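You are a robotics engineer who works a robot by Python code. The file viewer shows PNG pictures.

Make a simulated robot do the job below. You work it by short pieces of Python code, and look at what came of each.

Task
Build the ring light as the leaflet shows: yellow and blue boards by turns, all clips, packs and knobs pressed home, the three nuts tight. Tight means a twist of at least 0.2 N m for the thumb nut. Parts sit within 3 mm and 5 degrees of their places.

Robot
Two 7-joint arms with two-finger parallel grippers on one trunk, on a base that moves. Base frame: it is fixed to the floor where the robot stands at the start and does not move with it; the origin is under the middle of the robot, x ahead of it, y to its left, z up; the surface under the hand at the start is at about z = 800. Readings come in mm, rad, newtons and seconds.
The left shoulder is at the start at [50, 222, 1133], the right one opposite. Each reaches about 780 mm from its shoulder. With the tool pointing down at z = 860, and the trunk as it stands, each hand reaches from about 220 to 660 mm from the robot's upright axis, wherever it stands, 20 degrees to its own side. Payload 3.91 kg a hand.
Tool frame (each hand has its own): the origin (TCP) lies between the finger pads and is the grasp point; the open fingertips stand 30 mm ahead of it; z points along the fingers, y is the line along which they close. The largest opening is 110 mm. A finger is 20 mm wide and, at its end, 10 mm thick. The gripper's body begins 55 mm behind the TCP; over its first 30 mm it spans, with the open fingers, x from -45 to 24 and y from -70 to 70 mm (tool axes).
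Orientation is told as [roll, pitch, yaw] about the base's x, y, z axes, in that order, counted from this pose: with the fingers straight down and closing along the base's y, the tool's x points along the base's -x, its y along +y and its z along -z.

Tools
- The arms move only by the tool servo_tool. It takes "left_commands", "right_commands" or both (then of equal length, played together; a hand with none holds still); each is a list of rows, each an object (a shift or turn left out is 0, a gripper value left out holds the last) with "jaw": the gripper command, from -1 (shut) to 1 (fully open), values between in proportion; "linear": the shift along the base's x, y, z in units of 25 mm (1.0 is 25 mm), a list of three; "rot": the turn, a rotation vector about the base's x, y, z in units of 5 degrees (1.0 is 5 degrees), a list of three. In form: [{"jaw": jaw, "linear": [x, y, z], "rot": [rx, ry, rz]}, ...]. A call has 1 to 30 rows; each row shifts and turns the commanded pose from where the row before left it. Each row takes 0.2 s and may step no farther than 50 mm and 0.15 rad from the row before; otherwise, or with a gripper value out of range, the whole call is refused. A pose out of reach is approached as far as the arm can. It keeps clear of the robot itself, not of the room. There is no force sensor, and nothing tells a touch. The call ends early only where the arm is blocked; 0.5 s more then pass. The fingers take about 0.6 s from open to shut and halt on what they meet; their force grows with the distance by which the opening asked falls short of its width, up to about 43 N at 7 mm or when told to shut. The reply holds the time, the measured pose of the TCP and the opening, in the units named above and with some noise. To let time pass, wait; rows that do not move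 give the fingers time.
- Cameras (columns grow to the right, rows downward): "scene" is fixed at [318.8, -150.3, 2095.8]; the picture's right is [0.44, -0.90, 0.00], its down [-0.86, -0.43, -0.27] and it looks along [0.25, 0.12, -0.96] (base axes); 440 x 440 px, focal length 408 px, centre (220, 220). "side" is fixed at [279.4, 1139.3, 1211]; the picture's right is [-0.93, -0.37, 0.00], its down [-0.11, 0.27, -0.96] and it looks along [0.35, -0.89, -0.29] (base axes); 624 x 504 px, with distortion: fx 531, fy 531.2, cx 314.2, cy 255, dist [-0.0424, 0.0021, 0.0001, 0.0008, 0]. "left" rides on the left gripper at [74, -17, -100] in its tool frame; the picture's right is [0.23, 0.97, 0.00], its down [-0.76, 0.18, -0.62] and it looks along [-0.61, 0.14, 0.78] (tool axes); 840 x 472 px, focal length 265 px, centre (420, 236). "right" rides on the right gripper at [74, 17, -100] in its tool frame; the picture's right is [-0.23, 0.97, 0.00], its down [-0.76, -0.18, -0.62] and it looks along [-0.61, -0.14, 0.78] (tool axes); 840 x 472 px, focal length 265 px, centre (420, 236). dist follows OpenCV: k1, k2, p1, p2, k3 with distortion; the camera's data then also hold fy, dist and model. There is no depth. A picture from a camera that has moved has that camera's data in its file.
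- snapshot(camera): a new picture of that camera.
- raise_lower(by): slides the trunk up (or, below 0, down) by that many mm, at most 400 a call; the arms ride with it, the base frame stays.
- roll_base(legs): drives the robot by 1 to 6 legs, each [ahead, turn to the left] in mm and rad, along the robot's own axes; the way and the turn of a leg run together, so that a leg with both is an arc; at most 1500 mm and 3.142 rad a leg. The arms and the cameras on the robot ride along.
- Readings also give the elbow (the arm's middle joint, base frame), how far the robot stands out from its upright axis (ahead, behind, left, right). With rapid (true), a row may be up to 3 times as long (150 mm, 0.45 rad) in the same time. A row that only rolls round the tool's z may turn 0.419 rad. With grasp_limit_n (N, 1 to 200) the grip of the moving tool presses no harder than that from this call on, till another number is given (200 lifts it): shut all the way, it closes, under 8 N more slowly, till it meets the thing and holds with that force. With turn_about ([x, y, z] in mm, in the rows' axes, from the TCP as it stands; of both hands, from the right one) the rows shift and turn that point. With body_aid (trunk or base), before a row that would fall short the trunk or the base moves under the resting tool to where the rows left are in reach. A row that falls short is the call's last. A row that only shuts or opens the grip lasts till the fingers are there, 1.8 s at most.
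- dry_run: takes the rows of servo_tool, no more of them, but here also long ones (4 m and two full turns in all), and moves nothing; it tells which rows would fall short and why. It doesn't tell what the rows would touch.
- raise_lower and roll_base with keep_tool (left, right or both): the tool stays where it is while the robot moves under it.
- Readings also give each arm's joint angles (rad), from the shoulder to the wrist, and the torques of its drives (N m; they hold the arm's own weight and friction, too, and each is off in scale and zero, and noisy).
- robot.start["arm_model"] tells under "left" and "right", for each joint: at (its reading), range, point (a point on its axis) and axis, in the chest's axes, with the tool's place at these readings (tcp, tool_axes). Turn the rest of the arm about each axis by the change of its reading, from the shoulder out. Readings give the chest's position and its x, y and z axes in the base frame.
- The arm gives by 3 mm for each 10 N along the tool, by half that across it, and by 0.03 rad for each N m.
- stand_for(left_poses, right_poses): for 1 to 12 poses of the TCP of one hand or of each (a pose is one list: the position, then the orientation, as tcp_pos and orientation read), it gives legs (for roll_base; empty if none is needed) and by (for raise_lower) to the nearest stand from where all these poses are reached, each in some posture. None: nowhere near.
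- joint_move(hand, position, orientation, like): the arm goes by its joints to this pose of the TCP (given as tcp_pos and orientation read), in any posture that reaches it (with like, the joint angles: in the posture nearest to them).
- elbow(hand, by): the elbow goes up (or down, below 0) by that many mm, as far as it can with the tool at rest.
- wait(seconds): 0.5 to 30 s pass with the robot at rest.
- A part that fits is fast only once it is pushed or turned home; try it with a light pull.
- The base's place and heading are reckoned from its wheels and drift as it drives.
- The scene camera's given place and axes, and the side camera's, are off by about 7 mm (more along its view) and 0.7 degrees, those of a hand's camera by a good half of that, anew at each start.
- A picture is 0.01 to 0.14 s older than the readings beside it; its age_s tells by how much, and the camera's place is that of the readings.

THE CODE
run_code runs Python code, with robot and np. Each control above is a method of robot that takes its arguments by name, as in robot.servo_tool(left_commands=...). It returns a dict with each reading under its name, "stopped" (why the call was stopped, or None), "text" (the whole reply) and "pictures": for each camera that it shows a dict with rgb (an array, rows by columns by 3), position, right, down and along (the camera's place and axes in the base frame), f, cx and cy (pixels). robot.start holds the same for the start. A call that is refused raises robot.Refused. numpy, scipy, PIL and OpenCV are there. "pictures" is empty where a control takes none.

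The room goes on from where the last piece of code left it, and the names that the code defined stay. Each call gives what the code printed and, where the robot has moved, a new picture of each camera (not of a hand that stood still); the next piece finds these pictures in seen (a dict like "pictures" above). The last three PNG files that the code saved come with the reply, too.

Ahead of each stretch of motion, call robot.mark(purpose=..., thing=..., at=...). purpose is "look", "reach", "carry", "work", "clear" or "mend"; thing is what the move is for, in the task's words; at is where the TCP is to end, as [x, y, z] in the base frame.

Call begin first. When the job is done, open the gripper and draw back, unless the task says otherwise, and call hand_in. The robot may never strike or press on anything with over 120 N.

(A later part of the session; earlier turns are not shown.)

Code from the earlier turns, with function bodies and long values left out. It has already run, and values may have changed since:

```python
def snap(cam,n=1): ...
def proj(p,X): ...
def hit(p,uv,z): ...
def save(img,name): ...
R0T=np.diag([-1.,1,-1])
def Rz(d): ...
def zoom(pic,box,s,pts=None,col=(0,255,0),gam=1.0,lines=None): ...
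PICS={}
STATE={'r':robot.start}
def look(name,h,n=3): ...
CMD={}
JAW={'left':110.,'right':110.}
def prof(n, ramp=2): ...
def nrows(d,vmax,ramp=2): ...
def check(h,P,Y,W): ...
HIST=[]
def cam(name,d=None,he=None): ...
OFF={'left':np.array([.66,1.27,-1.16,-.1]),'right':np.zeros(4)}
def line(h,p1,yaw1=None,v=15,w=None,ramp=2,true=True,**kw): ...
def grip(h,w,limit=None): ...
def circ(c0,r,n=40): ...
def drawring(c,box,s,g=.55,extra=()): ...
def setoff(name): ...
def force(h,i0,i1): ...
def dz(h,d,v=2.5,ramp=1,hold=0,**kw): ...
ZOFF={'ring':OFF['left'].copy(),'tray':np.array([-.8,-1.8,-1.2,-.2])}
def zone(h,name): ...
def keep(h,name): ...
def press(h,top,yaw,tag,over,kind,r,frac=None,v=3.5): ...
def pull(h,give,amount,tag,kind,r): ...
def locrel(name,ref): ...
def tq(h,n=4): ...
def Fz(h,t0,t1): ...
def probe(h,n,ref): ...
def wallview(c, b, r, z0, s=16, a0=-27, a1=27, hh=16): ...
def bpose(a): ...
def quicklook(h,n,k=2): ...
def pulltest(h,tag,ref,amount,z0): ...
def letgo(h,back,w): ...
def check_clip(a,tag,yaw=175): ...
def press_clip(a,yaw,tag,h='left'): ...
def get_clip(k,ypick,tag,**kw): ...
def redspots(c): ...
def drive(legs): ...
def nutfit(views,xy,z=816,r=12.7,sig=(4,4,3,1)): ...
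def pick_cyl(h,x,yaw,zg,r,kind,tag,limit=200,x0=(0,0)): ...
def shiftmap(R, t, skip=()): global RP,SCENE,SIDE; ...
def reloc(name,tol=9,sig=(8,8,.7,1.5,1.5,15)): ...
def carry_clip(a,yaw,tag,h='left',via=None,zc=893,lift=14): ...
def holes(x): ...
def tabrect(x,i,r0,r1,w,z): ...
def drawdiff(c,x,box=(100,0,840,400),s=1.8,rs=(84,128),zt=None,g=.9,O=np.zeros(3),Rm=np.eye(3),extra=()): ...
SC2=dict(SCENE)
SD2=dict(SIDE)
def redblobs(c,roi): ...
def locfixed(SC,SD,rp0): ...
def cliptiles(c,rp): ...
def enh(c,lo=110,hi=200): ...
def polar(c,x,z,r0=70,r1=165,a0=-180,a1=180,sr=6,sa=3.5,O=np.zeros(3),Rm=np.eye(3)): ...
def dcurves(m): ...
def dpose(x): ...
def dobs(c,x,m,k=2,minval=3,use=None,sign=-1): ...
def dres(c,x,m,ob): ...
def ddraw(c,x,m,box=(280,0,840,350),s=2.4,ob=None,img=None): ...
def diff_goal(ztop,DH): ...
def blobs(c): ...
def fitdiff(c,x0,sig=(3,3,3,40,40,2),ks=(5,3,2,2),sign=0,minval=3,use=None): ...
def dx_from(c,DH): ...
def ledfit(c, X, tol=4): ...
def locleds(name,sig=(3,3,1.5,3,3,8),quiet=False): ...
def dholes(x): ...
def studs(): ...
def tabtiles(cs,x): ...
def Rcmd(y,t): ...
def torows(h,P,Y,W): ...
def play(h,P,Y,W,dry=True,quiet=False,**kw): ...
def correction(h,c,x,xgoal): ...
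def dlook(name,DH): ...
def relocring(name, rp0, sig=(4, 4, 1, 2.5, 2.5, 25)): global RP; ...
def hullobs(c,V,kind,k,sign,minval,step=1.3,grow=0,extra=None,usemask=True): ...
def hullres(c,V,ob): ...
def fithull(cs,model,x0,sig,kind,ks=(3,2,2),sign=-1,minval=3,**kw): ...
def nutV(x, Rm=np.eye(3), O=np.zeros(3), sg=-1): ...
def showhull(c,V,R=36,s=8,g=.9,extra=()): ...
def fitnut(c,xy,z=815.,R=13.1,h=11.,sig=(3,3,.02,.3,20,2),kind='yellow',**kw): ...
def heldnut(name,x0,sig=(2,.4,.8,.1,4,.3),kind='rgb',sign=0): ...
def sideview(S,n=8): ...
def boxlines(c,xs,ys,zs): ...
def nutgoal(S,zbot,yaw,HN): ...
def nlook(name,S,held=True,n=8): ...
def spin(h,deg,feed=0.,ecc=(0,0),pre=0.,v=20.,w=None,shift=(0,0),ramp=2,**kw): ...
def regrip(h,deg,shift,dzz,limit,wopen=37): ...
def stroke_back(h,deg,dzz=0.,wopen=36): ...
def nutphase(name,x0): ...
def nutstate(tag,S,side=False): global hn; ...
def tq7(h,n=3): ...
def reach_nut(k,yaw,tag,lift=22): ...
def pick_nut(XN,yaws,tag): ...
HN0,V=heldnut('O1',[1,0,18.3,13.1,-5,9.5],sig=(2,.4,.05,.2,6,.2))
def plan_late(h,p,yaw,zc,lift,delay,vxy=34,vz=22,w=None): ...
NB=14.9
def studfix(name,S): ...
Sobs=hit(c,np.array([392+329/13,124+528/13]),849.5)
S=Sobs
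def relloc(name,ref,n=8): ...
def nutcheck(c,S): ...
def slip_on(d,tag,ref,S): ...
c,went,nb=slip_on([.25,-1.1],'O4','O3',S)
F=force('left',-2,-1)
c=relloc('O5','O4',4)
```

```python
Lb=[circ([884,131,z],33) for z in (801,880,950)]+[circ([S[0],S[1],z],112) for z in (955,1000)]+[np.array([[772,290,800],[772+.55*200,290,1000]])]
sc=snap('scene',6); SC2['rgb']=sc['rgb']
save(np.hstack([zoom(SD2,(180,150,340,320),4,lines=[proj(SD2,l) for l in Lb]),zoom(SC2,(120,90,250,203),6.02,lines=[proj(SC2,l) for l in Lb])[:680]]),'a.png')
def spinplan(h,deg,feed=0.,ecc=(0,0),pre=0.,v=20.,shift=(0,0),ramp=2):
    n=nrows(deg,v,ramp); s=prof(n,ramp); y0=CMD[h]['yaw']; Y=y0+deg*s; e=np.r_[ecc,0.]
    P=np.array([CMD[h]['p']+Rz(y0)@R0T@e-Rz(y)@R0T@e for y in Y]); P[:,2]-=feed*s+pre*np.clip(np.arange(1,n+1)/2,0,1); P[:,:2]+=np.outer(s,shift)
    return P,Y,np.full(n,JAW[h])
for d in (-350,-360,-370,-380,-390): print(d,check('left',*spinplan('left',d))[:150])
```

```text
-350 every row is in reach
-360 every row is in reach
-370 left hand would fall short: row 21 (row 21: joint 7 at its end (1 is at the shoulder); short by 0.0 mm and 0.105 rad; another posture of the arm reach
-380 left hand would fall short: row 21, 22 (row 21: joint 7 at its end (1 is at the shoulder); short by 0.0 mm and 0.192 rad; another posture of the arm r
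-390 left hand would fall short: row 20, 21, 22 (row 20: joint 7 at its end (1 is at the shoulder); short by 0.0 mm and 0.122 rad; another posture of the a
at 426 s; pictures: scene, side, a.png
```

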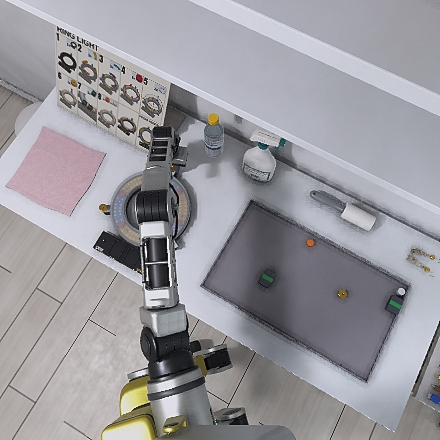

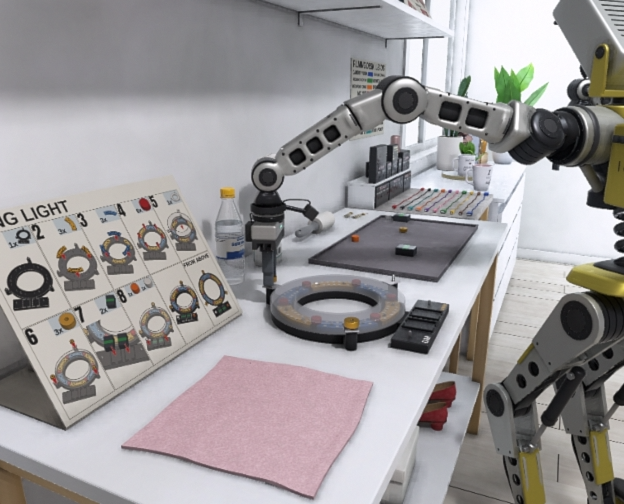

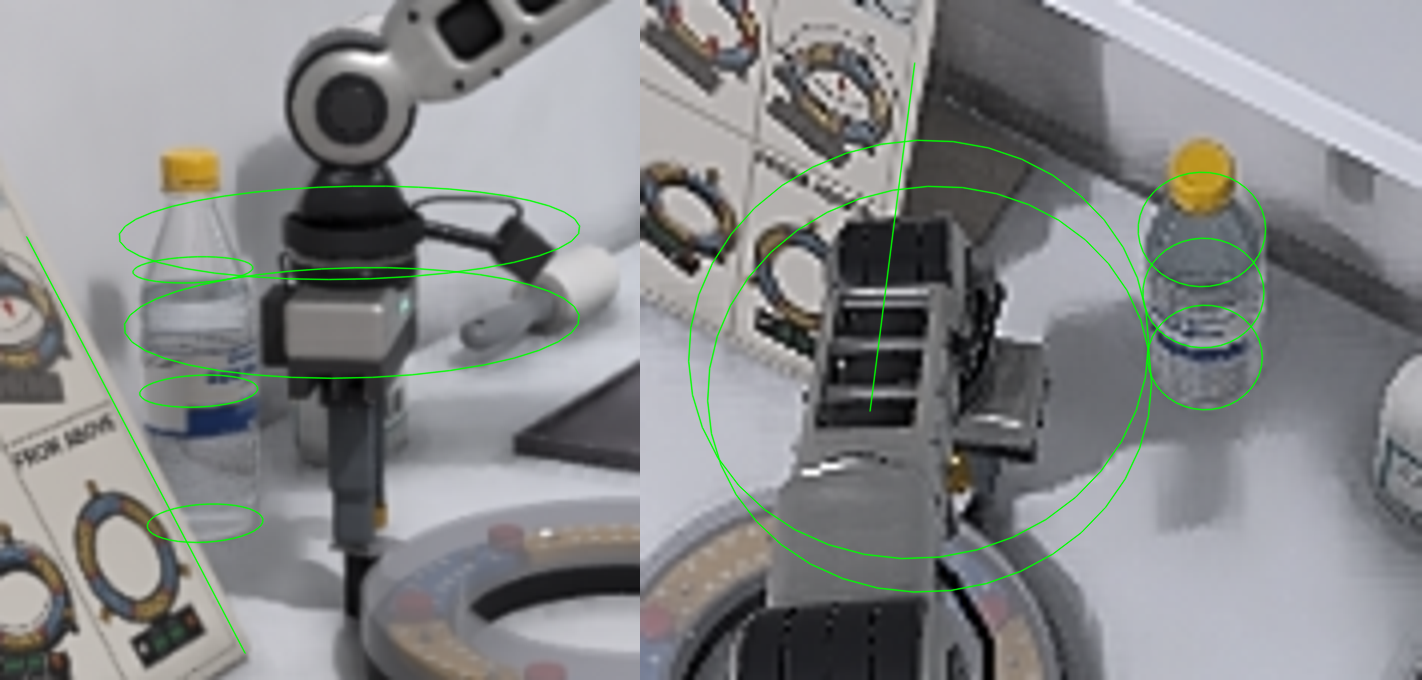

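```python
hn=np.array([.5,0,19,12.6,0,9.4])
def sidez(S):
    im=sideview(S,12); return im[140:560,140:560]
IM=[sidez(S)]
spin('left',-360,feed=.6,ecc=(1.05,0),v=21); t,ph=nutstate('O6',S); IM.append(sidez(S))
assert abs(t-.1)<.17
for k in range(2):
    e=Rz(CMD['left']['yaw'])@R0T@np.array([1.05 if k==0 else 0,0,0])
    grip('left',36); spin('left',360,feed=-(1.6 if k==0 else .9),shift=e[:2],v=23.5,ramp=1); grip('left',0)
    spin('left',-360,feed=1.,v=21); t,ph=nutstate('O7%d'%k,S); IM.append(sidez(S))
    if abs(t-.1)>.17: break
save(np.hstack(IM),'a.png'); save(np.hstack([zoom(cam(k),(388,163,448,228),5,gam=.7) for k in ('O5','O6','O70','O71') if k in PICS]),'b.png')
```

```text
left t=430.4 n=20 cmd [744.65 218.14 873.12] 15.0 err [-1.15 -3.54 -1.52] mrad [ 0. -1.  5.] w 23.0 q [ 0.51  1.76 -1.26  0.89 -0.92  1.15 -3.02] elb z 1171.1
== O6 z 872.1 j7 torque 0.11 lag 5 w 23.0 nut [ 1.7 -0.1 17.8] phase -6.5 res 0.24
left t=431.0 n=1 cmd [744.65 218.14 873.12] 15.0 err [-2.95 -3.44 -0.82] mrad [-1.  2.  8.] w 36.1 q [ 0.5   1.76 -1.26  0.89 -0.92  1.14 -3.01] elb z 1173.9
left t=434.8 n=17 cmd [743.63 217.87 874.72] 375.0 err [-2.93 -3.77 -0.72] mrad [-4. -3. 11.] w 36.1 q [-0.37  1.91 -0.96  0.91 -0.24  0.99  3.02] elb z 1204.4
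left t=435.4 n=1 cmd [743.63 217.87 874.72] 375.0 err [-2.73 -4.27 -0.72] mrad [-7. -4. 12.] w 23.0 q [-0.37  1.91 -0.96  0.91 -0.24  0.99  3.02] elb z 1204.4
left t=439.8 n=20 cmd [743.63 217.87 873.72] 15.0 err [-2.93 -3.87 -0.12] mrad [-6.  6.  3.] w 23.2 q [ 0.48  1.77 -1.24  0.89 -0.9   1.15 -3.02] elb z 1170.1
== O70 z 874.1 j7 torque 0.03 lag 3 w 23.2 nut [-0.6 -0.2 19.9] phase -5.9 res 0.31
left t=440.5 n=1 cmd [743.63 217.87 873.72] 15.0 err [-2.73 -2.77 -1.92] mrad [-4.  5.  9.] w 35.8 q [ 0.48  1.77 -1.24  0.89 -0.9   1.15 -3.02] elb z 1167.4
left t=444.5 n=17 cmd [743.63 217.87 874.62] 375.0 err [-2.73 -3.27 -1.42] mrad [-6. -3. 15.] w 35.8 q [-0.38  1.9  -0.95  0.9  -0.24  1.    3.02] elb z 1201.6
left t=445.0 n=1 cmd [743.63 217.87 874.62] 375.0 err [-2.53 -3.47  0.08] mrad [-11.  -3.   6.] w 23.0 q [-0.38  1.9  -0.95  0.9  -0.24  1.    3.01] elb z 1200.6
left t=449.4 n=20 cmd [743.63 217.87 873.62] 15.0 err [-1.13 -3.17 -0.02] mrad [-5. -1.  6.] w 23.0 q [ 0.47  1.77 -1.24  0.9  -0.89  1.14 -3.02] elb z 1173.4
== O71 z 873.5 j7 torque 0.08 lag 6 w 23.0 nut [ 0.  -0.1 21. ] phase -7.4 res 0.25
at 449 s; pictures: scene, side, a.png, b.png
```

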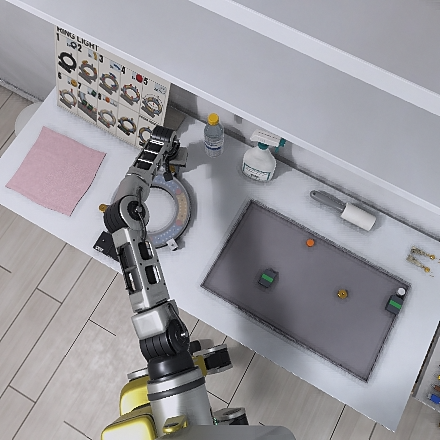

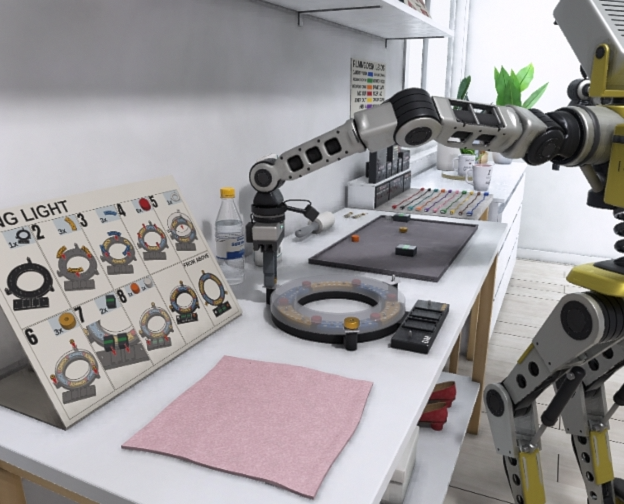

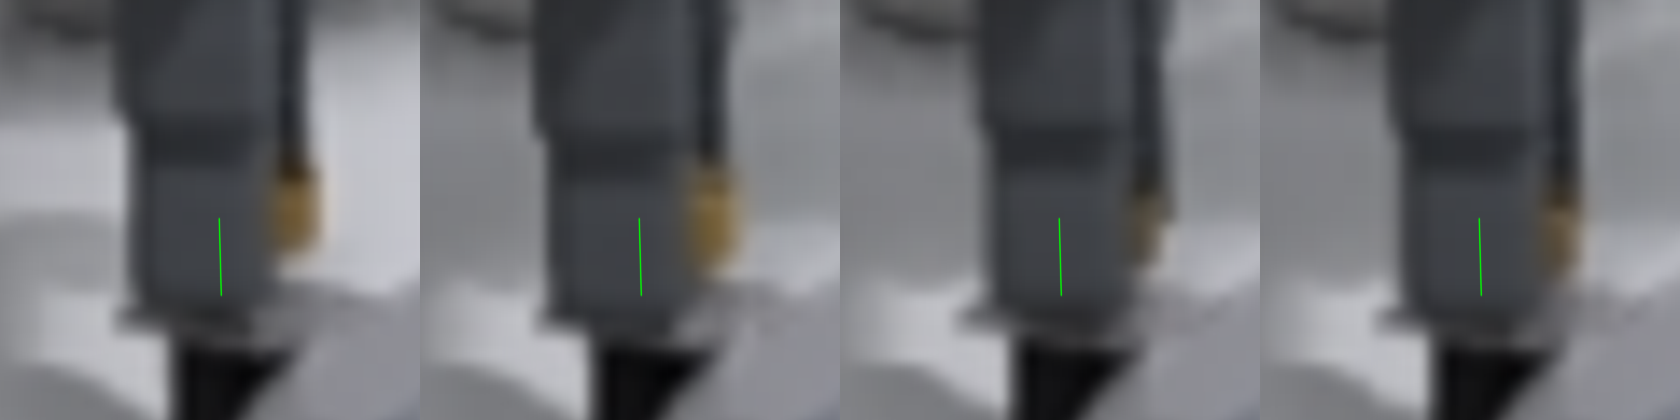

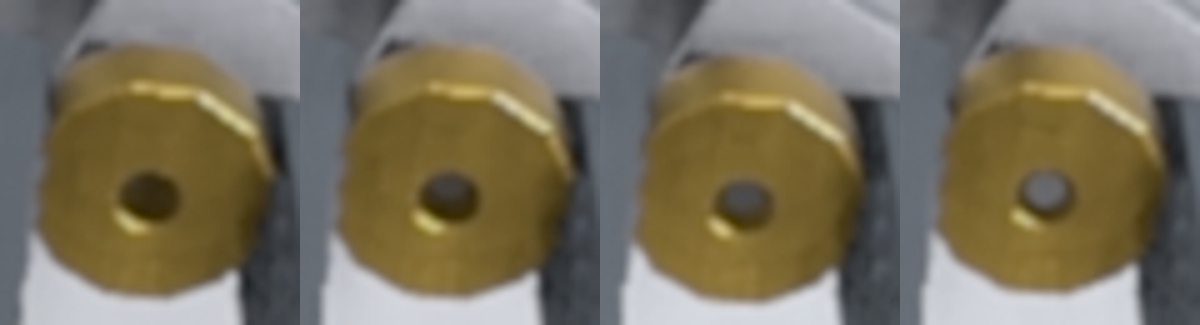

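```python
grip('left',36); spin('left',360,feed=-.6,v=23.5,ramp=1); grip('left',0); K=[]
t0,ph0=nutstate('O8',S); K.append('O8')
for k,(d,v) in enumerate(((-315,21),(-45,10))):
    spin('left',d,feed=-d/360,v=v); t,ph=nutstate('O8%d'%k,S,side=True); K.append('O8%d'%k)
    if t<-.06 or abs((ph-ph0+15)%30-15)>5: break
save(np.hstack([zoom(cam(k),(388,163,448,228),6,gam=.7) for k in K]),'b.png')
```

```text
left t=450.4 n=1 cmd [743.63 217.87 873.62] 15.0 err [-2.33 -4.47 -1.22] mrad [-5.  1.  6.] w 35.8 q [ 0.47  1.77 -1.24  0.9  -0.89  1.14 -3.02] elb z 1171.6
left t=454.3 n=17 cmd [743.63 217.87 874.22] 375.0 err [-2.13 -4.17 -1.82] mrad [-7. -4. 11.] w 35.8 q [-0.41  1.91 -0.95  0.9  -0.21  0.99  3.  ] elb z 1200.5
left t=454.8 n=1 cmd [743.63 217.87 874.22] 375.0 err [-2.13 -4.27 -1.42] mrad [-7. -4. 11.] w 23.1 q [-0.41  1.91 -0.95  0.9  -0.21  0.99  3.  ] elb z 1200.5
== O8 z 872.8 j7 torque 0.14 lag 11 w 23.1 nut [-0.1 -0.1 20.5] phase -7.1 res 0.28
left t=458.8 n=18 cmd [743.63 217.87 873.35] 60.0 err [-1.93 -4.47 -1.45] mrad [-4.  0.  6.] w 23.1 q [ 0.39  1.78 -1.2   0.9  -0.85  1.12 -2.25] elb z 1175.3
== O80 z 871.8 j7 torque 0.09 lag 6 w 23.1 nut [-0.  -0.2 20.5] phase -7.3 res 0.33
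left t=460.5 n=7 cmd [743.63 217.87 873.22] 15.0 err [-2.23 -3.47 -1.32] mrad [-2.  0. 10.] w 23.1 q [ 0.46  1.77 -1.24  0.9  -0.89  1.14 -3.02] elb z 1171.7
== O81 z 871.8 j7 torque 0.04 lag 10 w 23.1 nut [-0.1 -0.1 20.6] phase -7.4 res 0.30
at 460 s; pictures: scene, side, a.png, b.png
```

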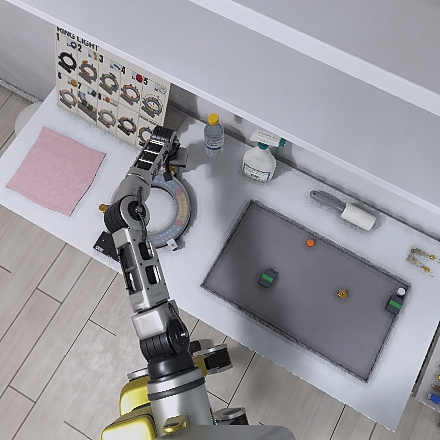

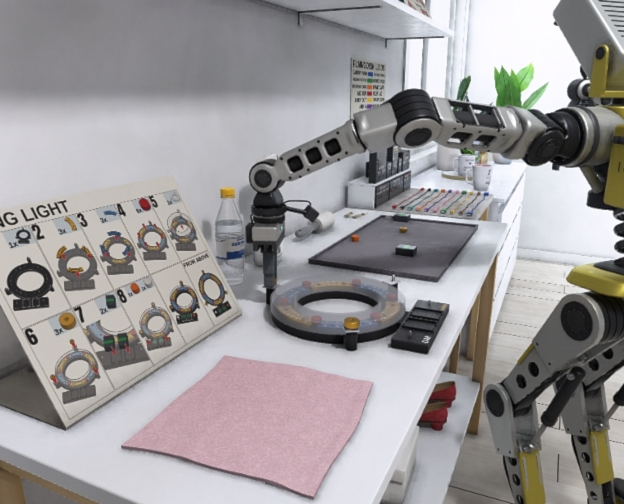

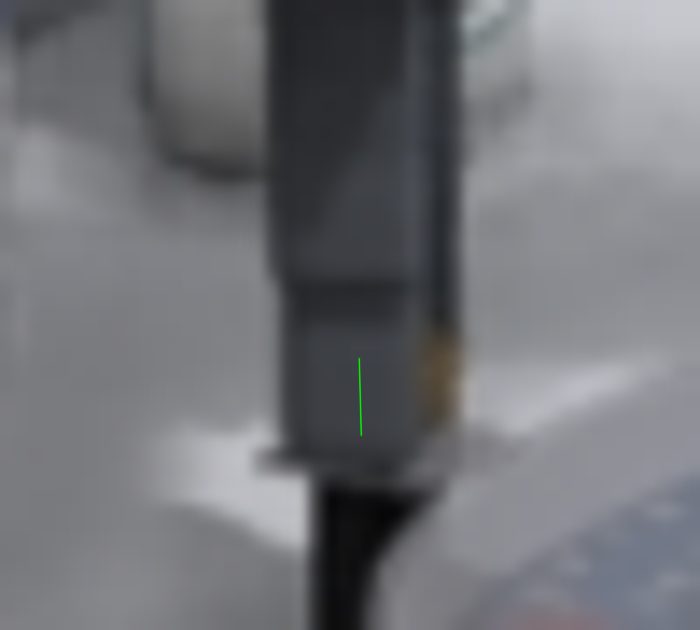

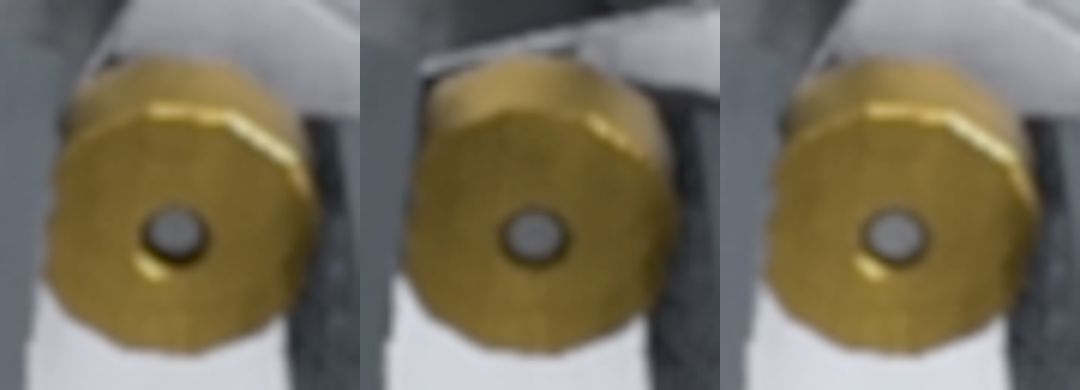

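```python
look('O81','left',10)
def tipoff(name):
    c=cam(name); im=c['rgb'].astype(np.float32); b=im[...,2]; hnn,res=nutphase(name,[.5,0,19,12.6,0,9.4]); u=proj(c,(c['tcp']+c['R']@hnn[:3])[None])[0]
    x0,y0=np.round(u).astype(int); p=b[y0-8:y0+8,x0-8:x0+8]; yy,xx=np.mgrid[y0-8:y0+8,x0-8:x0+8]+.5
    w=np.clip((p-(p.max()+np.median(p))/2)/(p.max()-np.median(p))*3+.5,0,1); tip=np.array([(w*xx).sum(),(w*yy).sum()])/w.sum()
    yv=(im[...,0]+im[...,1])/2-b; p=yv[y0-8:y0+8,x0-8:x0+8]; ref=np.percentile(p,70); w2=np.clip((ref*.75-p)/(ref*.5),0,1); ho=np.array([(w2*xx).sum(),(w2*yy).sum()])/w2.sum()
    return np.round(tip-ho,2),round(w.sum())
for k in ('N1d1','N1e','N1f','N1f1','N1f3','N1g','N1g0','N1h','N1i','O71','O8','O80','O81'): print(k,tipoff(k))
def holezoom(k):
    c=cam(k); hnn,res=nutphase(k,[.5,0,19,12.6,0,9.4]); u=np.round(proj(c,(c['tcp']+c['R']@hnn[:3])[None])[0]).astype(int); return zoom(c,(u[0]-10,u[1]-10,u[0]+10,u[1]+10),14,gam=.7)
save(np.hstack([holezoom(k) for k in ('N1f','N1f3','N1i','O8','O81')]),'a.png')
```

```text
O81 cam rel [ 73.52 -17.16 -99.69] rot dev mrad [ 0.58  0.5  -0.78]
N1d1 (array([ 0.08, -0.62]), 37)
N1e (array([ 0.01, -0.94]), 36)
N1f (array([-1.6 ,  1.84]), 24)
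N1f1 (array([1.85, 1.22]), 39)
N1f3 (array([-0.02, -0.5 ]), 37)
N1g (array([-1.21,  1.07]), 48)
N1g0 (array([ 0.13, -0.23]), 40)
N1h (array([ 0.03, -0.16]), 38)
N1i (array([ 0.02, -0.19]), 38)
O71 (array([-1.28,  0.89]), 38)
O8 (array([-1.16,  0.57]), 40)
O80 (array([-0.19, -0.32]), 39)
O81 (array([-0.88,  0.64]), 45)
at 460 s; pictures: a.png
```

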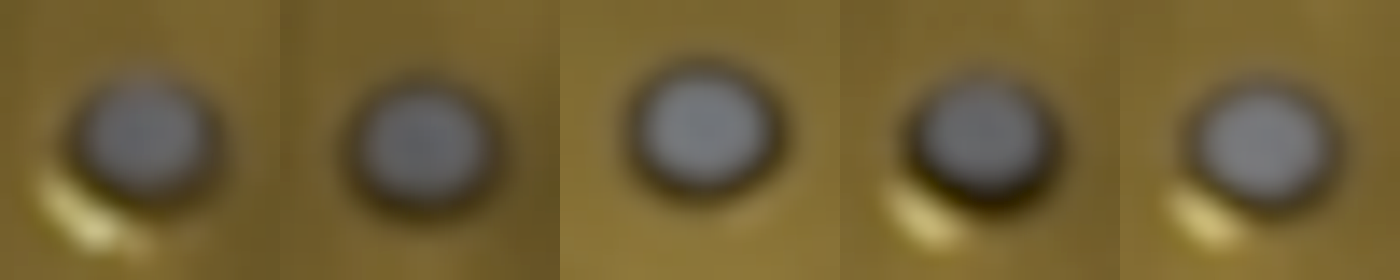

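```python
def finish(tag,S,steps,ph0,v=10):
    K=[]
    for k,d in enumerate(steps):
        spin('left',d,feed=-d/500,v=v,ramp=1); t,ph=nutstate(tag+'%d'%k,S); K.append(tag+'%d'%k)
        if t<-.08 or abs((ph-ph0+15)%30-15)>5: return K,True
    return K,False
grip('left',36); spin('left',150,feed=-.3,v=23.5,ramp=1); grip('left',0)
t0,ph0=nutstate('O9',S); K,done=finish('O9',S,(-40,-40,-40),ph0); print(done)
save(np.hstack([zoom(cam(k),(388,163,448,228),6,gam=.7) for k in ['O9']+K]),'b.png')
```

```text
left t=461.0 n=1 cmd [743.63 217.87 873.22] 15.0 err [-1.93 -2.07 -3.92] mrad [-2.  3.  8.] w 35.9 q [ 0.46  1.77 -1.24  0.9  -0.89  1.14 -3.02] elb z 1170.1
left t=463.0 n=8 cmd [743.63 217.87 873.52] 165.0 err [-3.63 -2.67 -1.82] mrad [ 1. -1. 14.] w 35.9 q [ 0.23  1.8  -1.13  0.91 -0.76  1.08 -0.43] elb z 1182.8
left t=463.6 n=1 cmd [743.63 217.87 873.52] 165.0 err [-3.43 -2.57 -1.82] mrad [ 1. -0. 12.] w 24.6 q [ 0.23  1.79 -1.13  0.9  -0.77  1.09 -0.43] elb z 1183.5
== O9 z 871.8 j7 torque 0.16 lag 12 w 24.6 nut [ 2.1 -0.6 17.6] phase -5.6 res 0.43
left t=465.0 n=5 cmd [743.63 217.87 873.44] 125.0 err [-3.13 -2.27 -1.74] mrad [ 2. -4. 18.] w 22.9 q [ 0.31  1.78 -1.17  0.9  -0.81  1.1  -1.11] elb z 1180.9
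== O90 z 871.7 j7 torque -0.27 lag 18 w 22.9 nut [ 3.6 -0.7 13.7] phase 7.5 res 0.46
True
at 465 s; pictures: scene, left, side, b.png
```

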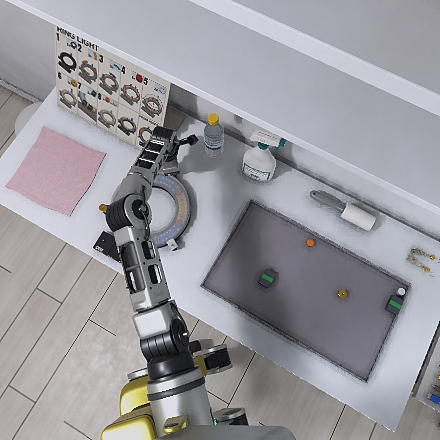

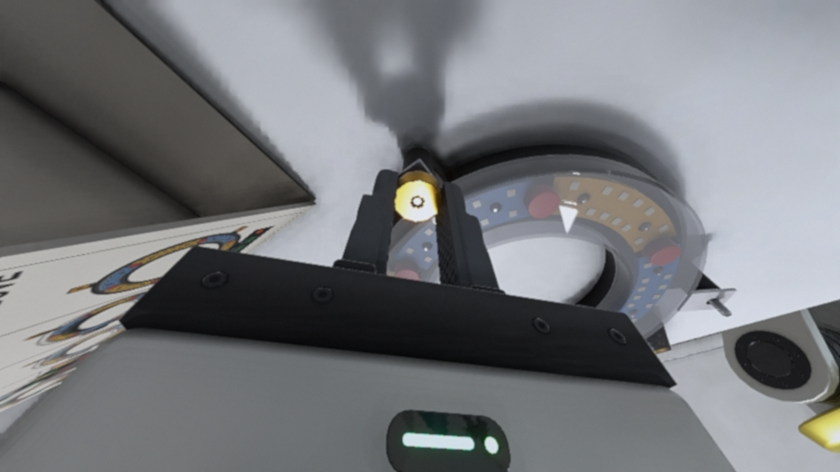

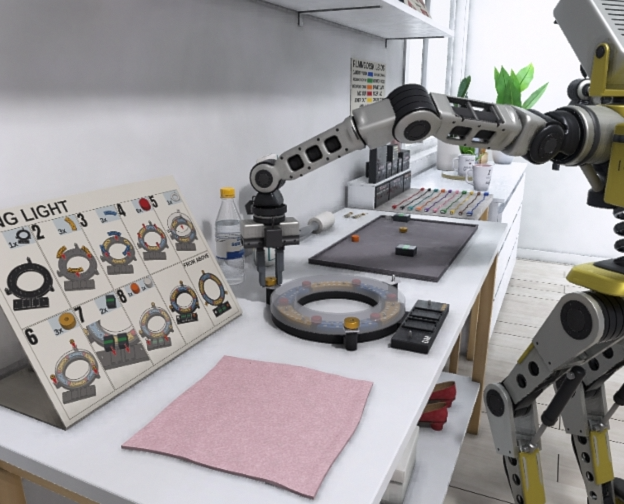

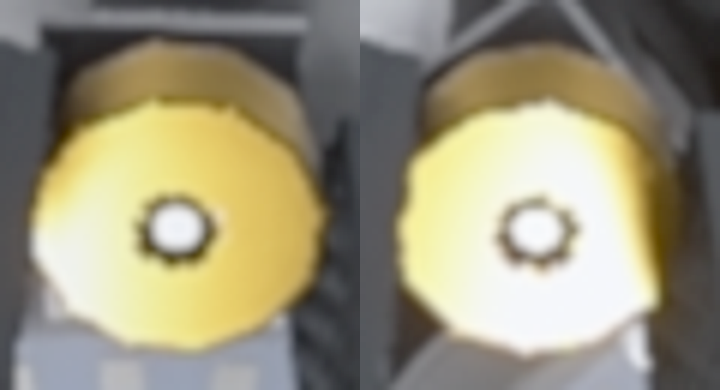

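```python
robot.mark(purpose='clear',thing='thumb nut',at=[float(S[0]),float(S[1]),900.])
grip('left',40,limit=200); print(HIST[-1]['tq'][6]); assert STATE['r']['left_grip_width']>38
ZOFF['ring0']=OFF['left'].copy()
XN=reach_nut('n3',222,'Z0')
```

```text
left t=465.7 n=1 cmd [743.63 217.87 873.44] 125.0 err [-2.93 -3.47 -2.14] mrad [ 1. -5.  9.] w 39.9 q [ 0.31  1.79 -1.17  0.9  -0.81  1.1  -1.12] elb z 1177.7
0.15
left t=471.8 n=22 cmd [ 603.65 -438.62  867.07] 221.4 err [-0.95 -2.38 -1.77] mrad [ 6. -5. 10.] w 39.9 q [ 1.26  0.46 -1.22  1.04 -1.92  1.61  2.11] elb z 1052.0
Z0 cam rel [  73.64  -16.77 -100.2 ] rot dev mrad [ 1.45 -2.77  1.55]
[ 601.69 -441.52  818.     12.87] [72]
nut (array([ 601.58, -441.78,  818.  ,   13.12,   11.52,    9.72]), array([0.05, 0.06, 0.02, 0.04, 0.89, 0.25]), 97, 0.251538240689824)
at 472 s; pictures: scene, left, side, a.png
```

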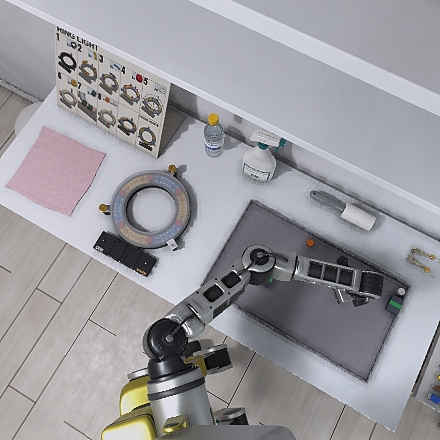

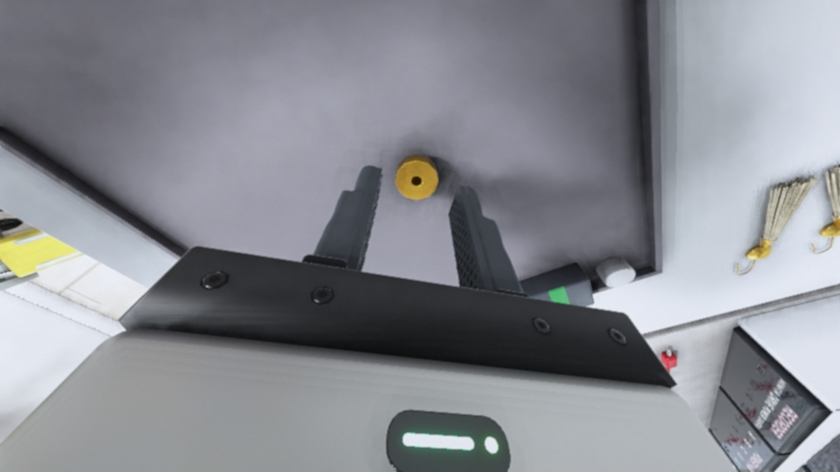

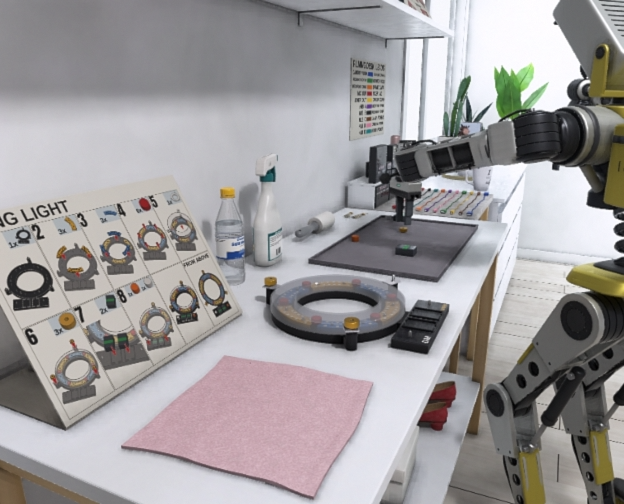

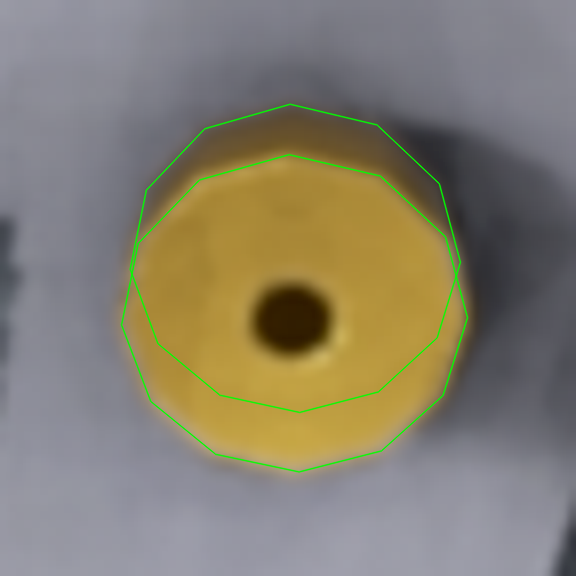

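```python
XN[:2]+=.7*np.array([np.cos(np.radians(42)),np.sin(np.radians(42))])
pick_nut(XN,(221.5,),'Z1'); c=cam('Z1')
HN0,V=heldnut('Z1',[.5,0,c['tcp'][2]-818.9,13.1,-2,9.5],sig=(2,.4,.05,.2,6,.2))
sc=snap('scene',8); SC2['rgb']=sc['rgb']; sd=snap('side',8); SD2['rgb']=sd['rgb']
save(drawring(SC2,(80,140,220,290),6,g=.8),'a.png'); save(drawring(SD2,(230,240,470,370),5.5,g=.8),'b.png')
S=studs()[2]; ZOFF['ring']=np.array([0.,-3.8,-1.,.4]); zone('left','ring')
for yy in (360,375,390):
  for delay in (3,5):
    p=nutgoal(S,849.5+32,yy,HN0); P,Y,Wd=plan_late('left',p,yy,p[2]+1,22,delay); t=check('left',P,Y,Wd); print(yy,delay,len(P),t[:140])
```

```text
left t=473.0 n=4 cmd [ 603.18 -438.76  839.26] 221.0 err [-1.18 -3.44 -2.86] mrad [ 5. -4.  7.] w 39.9 q [ 1.22  0.45 -1.24  1.01 -1.94  1.55  2.08] elb z 1043.4
left t=473.5 n=1 cmd [ 603.18 -438.76  839.26] 221.0 err [-1.18 -3.44 -2.96] mrad [ 5. -4.  7.] w 24.5 q [ 1.22  0.45 -1.24  1.01 -1.94  1.55  2.08] elb z 1043.4
Z1 cam rel [ 72.73 -18.1  -99.85] rot dev mrad [ 0.13 -1.86  2.09]
[ 601.27 -442.21  836.26] 24.5
Z1 held nut [ 0.57 -0.12 16.9  13.09  1.21  9.5 ] [0.33 0.12 0.54 0.06 1.24 0.19] (74, 0.4381664151620653)
Z1 held nut [ 0.3  -0.08 17.36 13.19  0.97  9.46] [0.07 0.08 0.05 0.06 1.13 0.19] (73, 0.4563620305635865)
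360 3 21 left hand would fall short: row 10, 11, 12, 13, 14, 15, 16, 17, 18, 19, 20, 21 (row 10: joint 6, 7 at its end (1 is at the shoulder); short 
360 5 23 left hand would fall short: row 12, 13, 14, 15, 16, 17, 18, 19, 20, 21, 22, 23 (row 12: joint 6, 7 at its end (1 is at the shoulder); short 
375 3 23 left hand would fall short: row 10, 11, 12, 13, 14, 15, 16, 17, 18, 19, 20, 21, 22, 23 (row 10: joint 6, 7 at its end (1 is at the shoulder)
375 5 25 left hand would fall short: row 12, 13, 14, 15, 16, 17, 18, 19, 20, 21, 22, 23, 24, 25 (row 12: joint 6, 7 at its end (1 is at the shoulder)
390 3 25 left hand would fall short: row 10, 11, 12, 13, 14, 15, 16, 17, 18, 19, 20, 21, 22, 23, 24, 25 (row 10: joint 6, 7 at its end (1 is at the s
390 5 27 left hand would fall short: row 12, 13, 14, 15, 16, 17, 18, 19, 20, 21, 22, 23, 24, 25, 26, 27 (row 12: joint 6, 7 at its end (1 is at the s
at 474 s; pictures: scene, left, side, a.png, b.png
```

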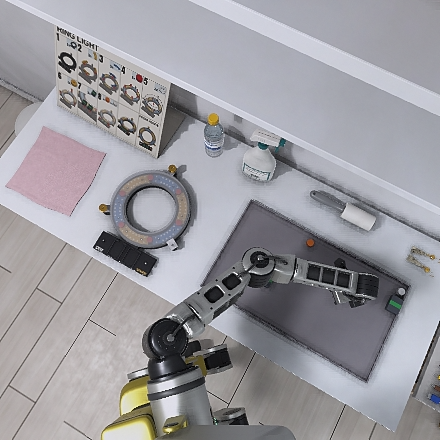

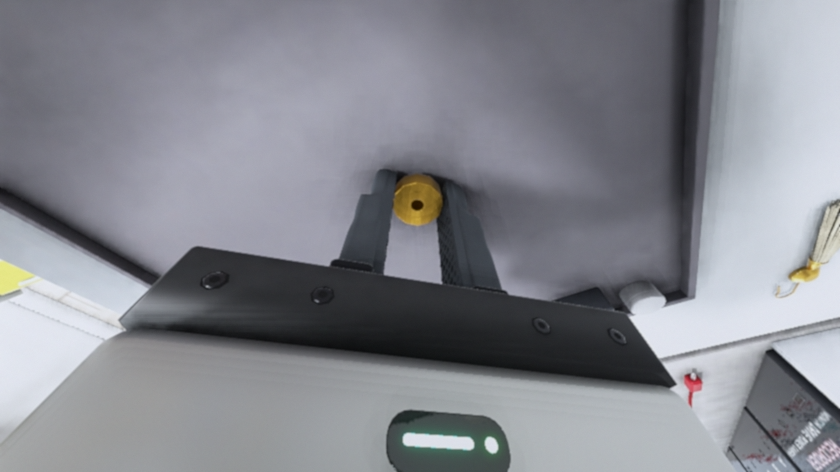

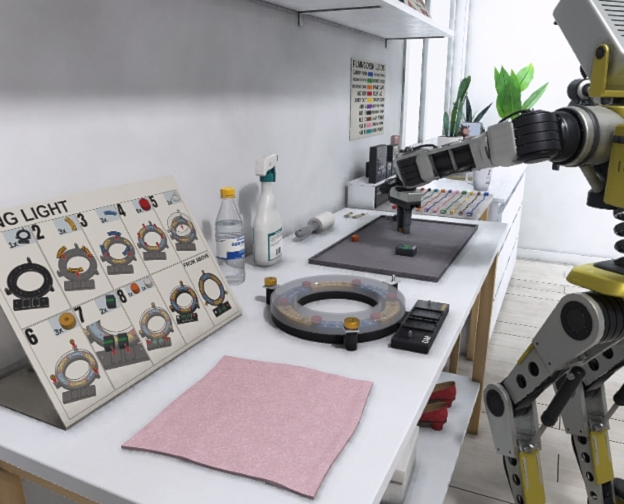

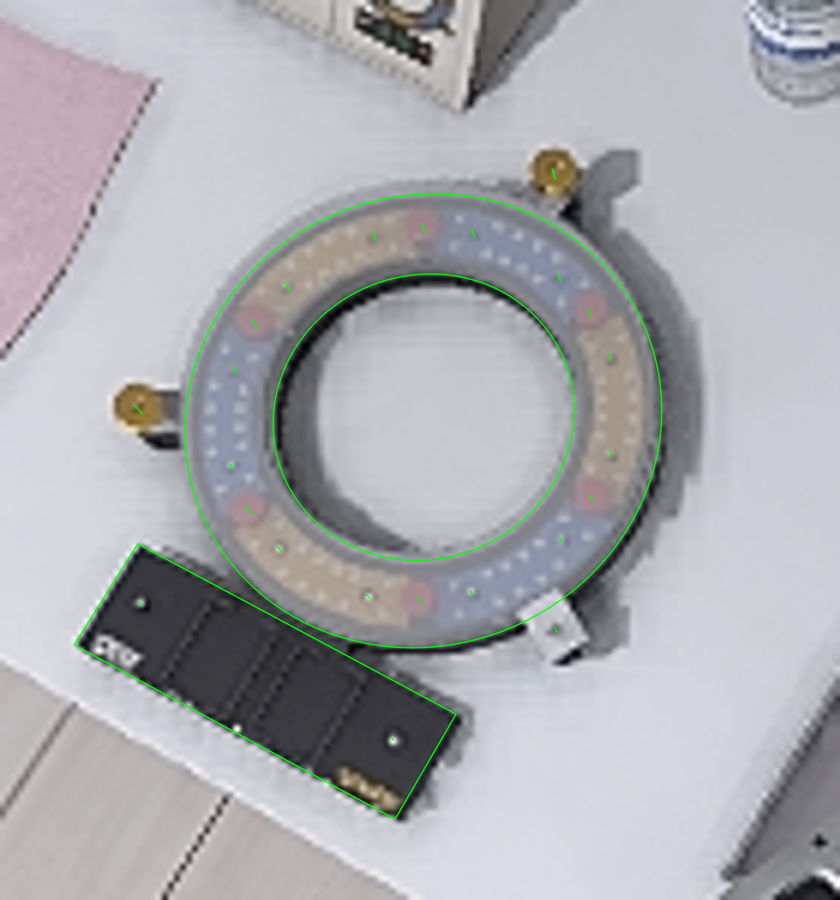

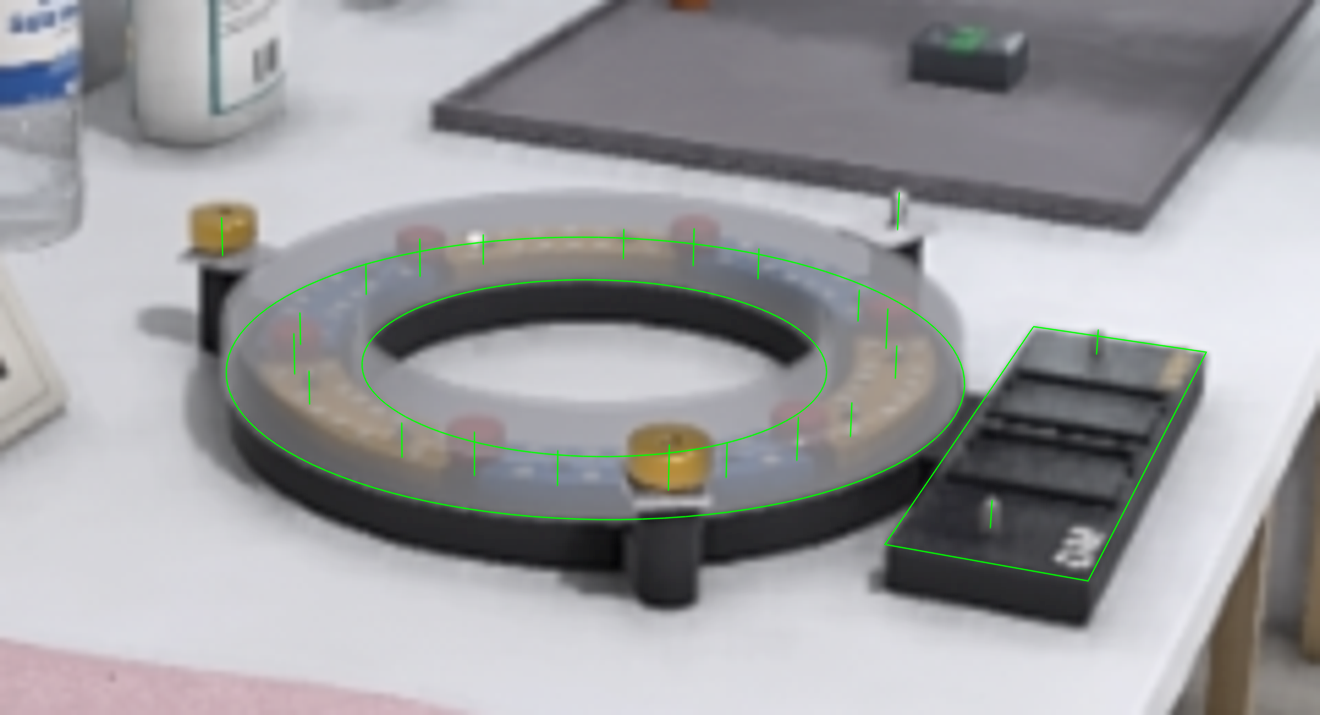

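```python
best=None
for yy,delay in ((375,8),(375,9),(375,10),(360,8),(360,10),(375,12)):
    p=nutgoal(S,849.5+32,yy,HN0); P,Y,Wd=plan_late('left',p,yy,p[2]+1,22,delay); t=check('left',P,Y,Wd); print(yy,delay,len(P),t[:140])
    if 'every row' in t and best is None: best=(yy,delay)
print(best)
```

```text
375 8 28 left hand would fall short: row 15, 16, 17, 18, 19, 20, 21, 22, 23, 24, 25, 26, 27, 28 (row 15: joint 6, 7 at its end (1 is at the shoulder)
375 9 29 left hand would fall short: row 17, 18, 19, 20, 21, 22, 23, 24, 25, 26, 27, 28, 29 (row 17: joint 6, 7 at its end (1 is at the shoulder); sh
375 10 30 left hand would fall short: row 18, 19, 20, 21, 22, 23, 24, 25, 26, 27, 28, 29, 30 (row 18: joint 6, 7 at its end (1 is at the shoulder); sh
360 8 26 left hand would fall short: row 16, 17, 18, 19, 20, 21, 22, 23, 24, 25, 26 (row 16: joint 6, 7 at its end (1 is at the shoulder); short by 2
360 10 28 left hand would fall short: row 17 (row 17: joint 7 at its end (1 is at the shoulder); short by 14.0 mm and 0.105 rad; another posture of th
375 12 32 left hand would fall short: row 10, 11, 12, 13, 14, 15, 16 (row 10: joint 6, 7 at its end (1 is at the shoulder); short by 11.0 mm and 0.087
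None
at 474 s; pictures: scene, side
```

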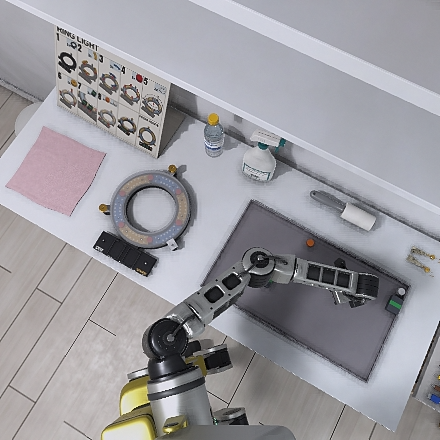

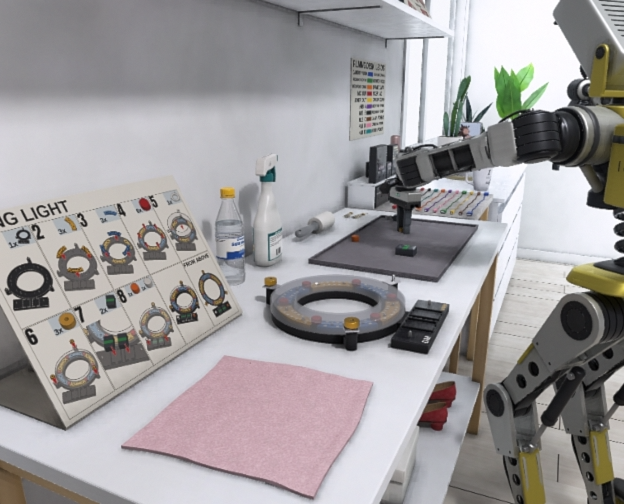

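```python
best=None
for yy,delay,ye in ((335,7,378),(330,7,378),(325,7,372),(320,7,365),(310,7,355),(300,7,345)):
    p=nutgoal(S,849.5+32,yy,HN0); P,Y,Wd=plan_late('left',p,yy,p[2]+1,22,delay,vxy=38); t=check('left',P,Y,Wd)
    P2=np.vstack([P[::2],P[-1:],P[-1]-np.outer(np.arange(1,7)/6,[0,0,30])]); Y2=np.r_[Y[::2],Y[-1],Y[-1]+(ye-yy)*np.arange(1,7)/6]; t2=check('left',P2,Y2,np.zeros(len(Y2)))
    print(yy,delay,len(P),t[:100],'|',t2[:100])
```

```text
335 7 22 every row is in reach | left hand would fall short: row 9, 10, 11, 12, 13, 14, 15, 16, 17, 18 (row 9: joint 6, 7 at its end 
330 7 21 every row is in reach | every row is in reach
325 7 21 every row is in reach | every row is in reach
320 7 20 every row is in reach | every row is in reach
310 7 19 every row is in reach | every row is in reach
300 7 19 every row is in reach | every row is in reach
at 474 s; pictures: scene, side
```

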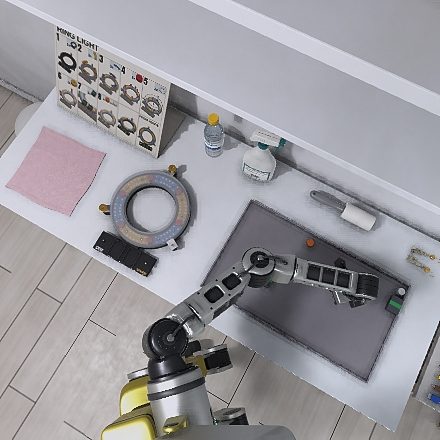

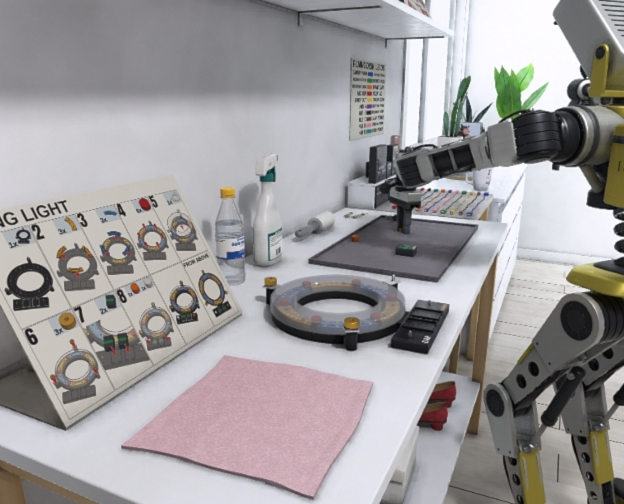

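```python
p=nutgoal(S,849.5+32,320,HN0); robot.mark(purpose='carry',thing='thumb nut',at=[float(p[0]),float(p[1]),874.])
r=play('left',*plan_late('left',p,320,p[2]+1,22,7,vxy=38)); print(r["left joints allow a turn about the tool's z of"])
c=studfix('Z2',S)
```

```text
left t=477.9 n=20 cmd [514.86 101.87 914.76] 319.6 err [-4.46 -5.37 -1.06] mrad [-4.  7. 13.] w 24.5 q [ 0.66  2.47 -1.47  2.26 -1.26  0.76  3.  ] elb z 1311.0
[6.109, -0.873]
Z2 cam rel [ 74.73 -15.19 -98.46] rot dev mrad [-1.14 -2.2   0.59]
Z2 leds 41 d [ 2.16  0.84 -1.33 -3.18 -6.08 -5.45] tcp [512.84  98.07 911.78]
  board -60 9 mean px [ 0.74 -0.17] sd [0.36 0.2 ]
  board 180 7 mean px [-1.94 -0.55] sd [0.46 0.41]
  board -120 9 mean px [0.21 0.  ] sd [0.42 0.27]
  board 0 8 mean px [-0.05  0.37] sd [0.35 0.21]
  board 120 8 mean px [-0.3   0.23] sd [0.37 0.36]
box (np.int64(394), np.int64(132), np.int64(444), np.int64(184)) tip px [[419.69 170.48]]
at 478 s; pictures: scene, left, side, a.png, b.png
```

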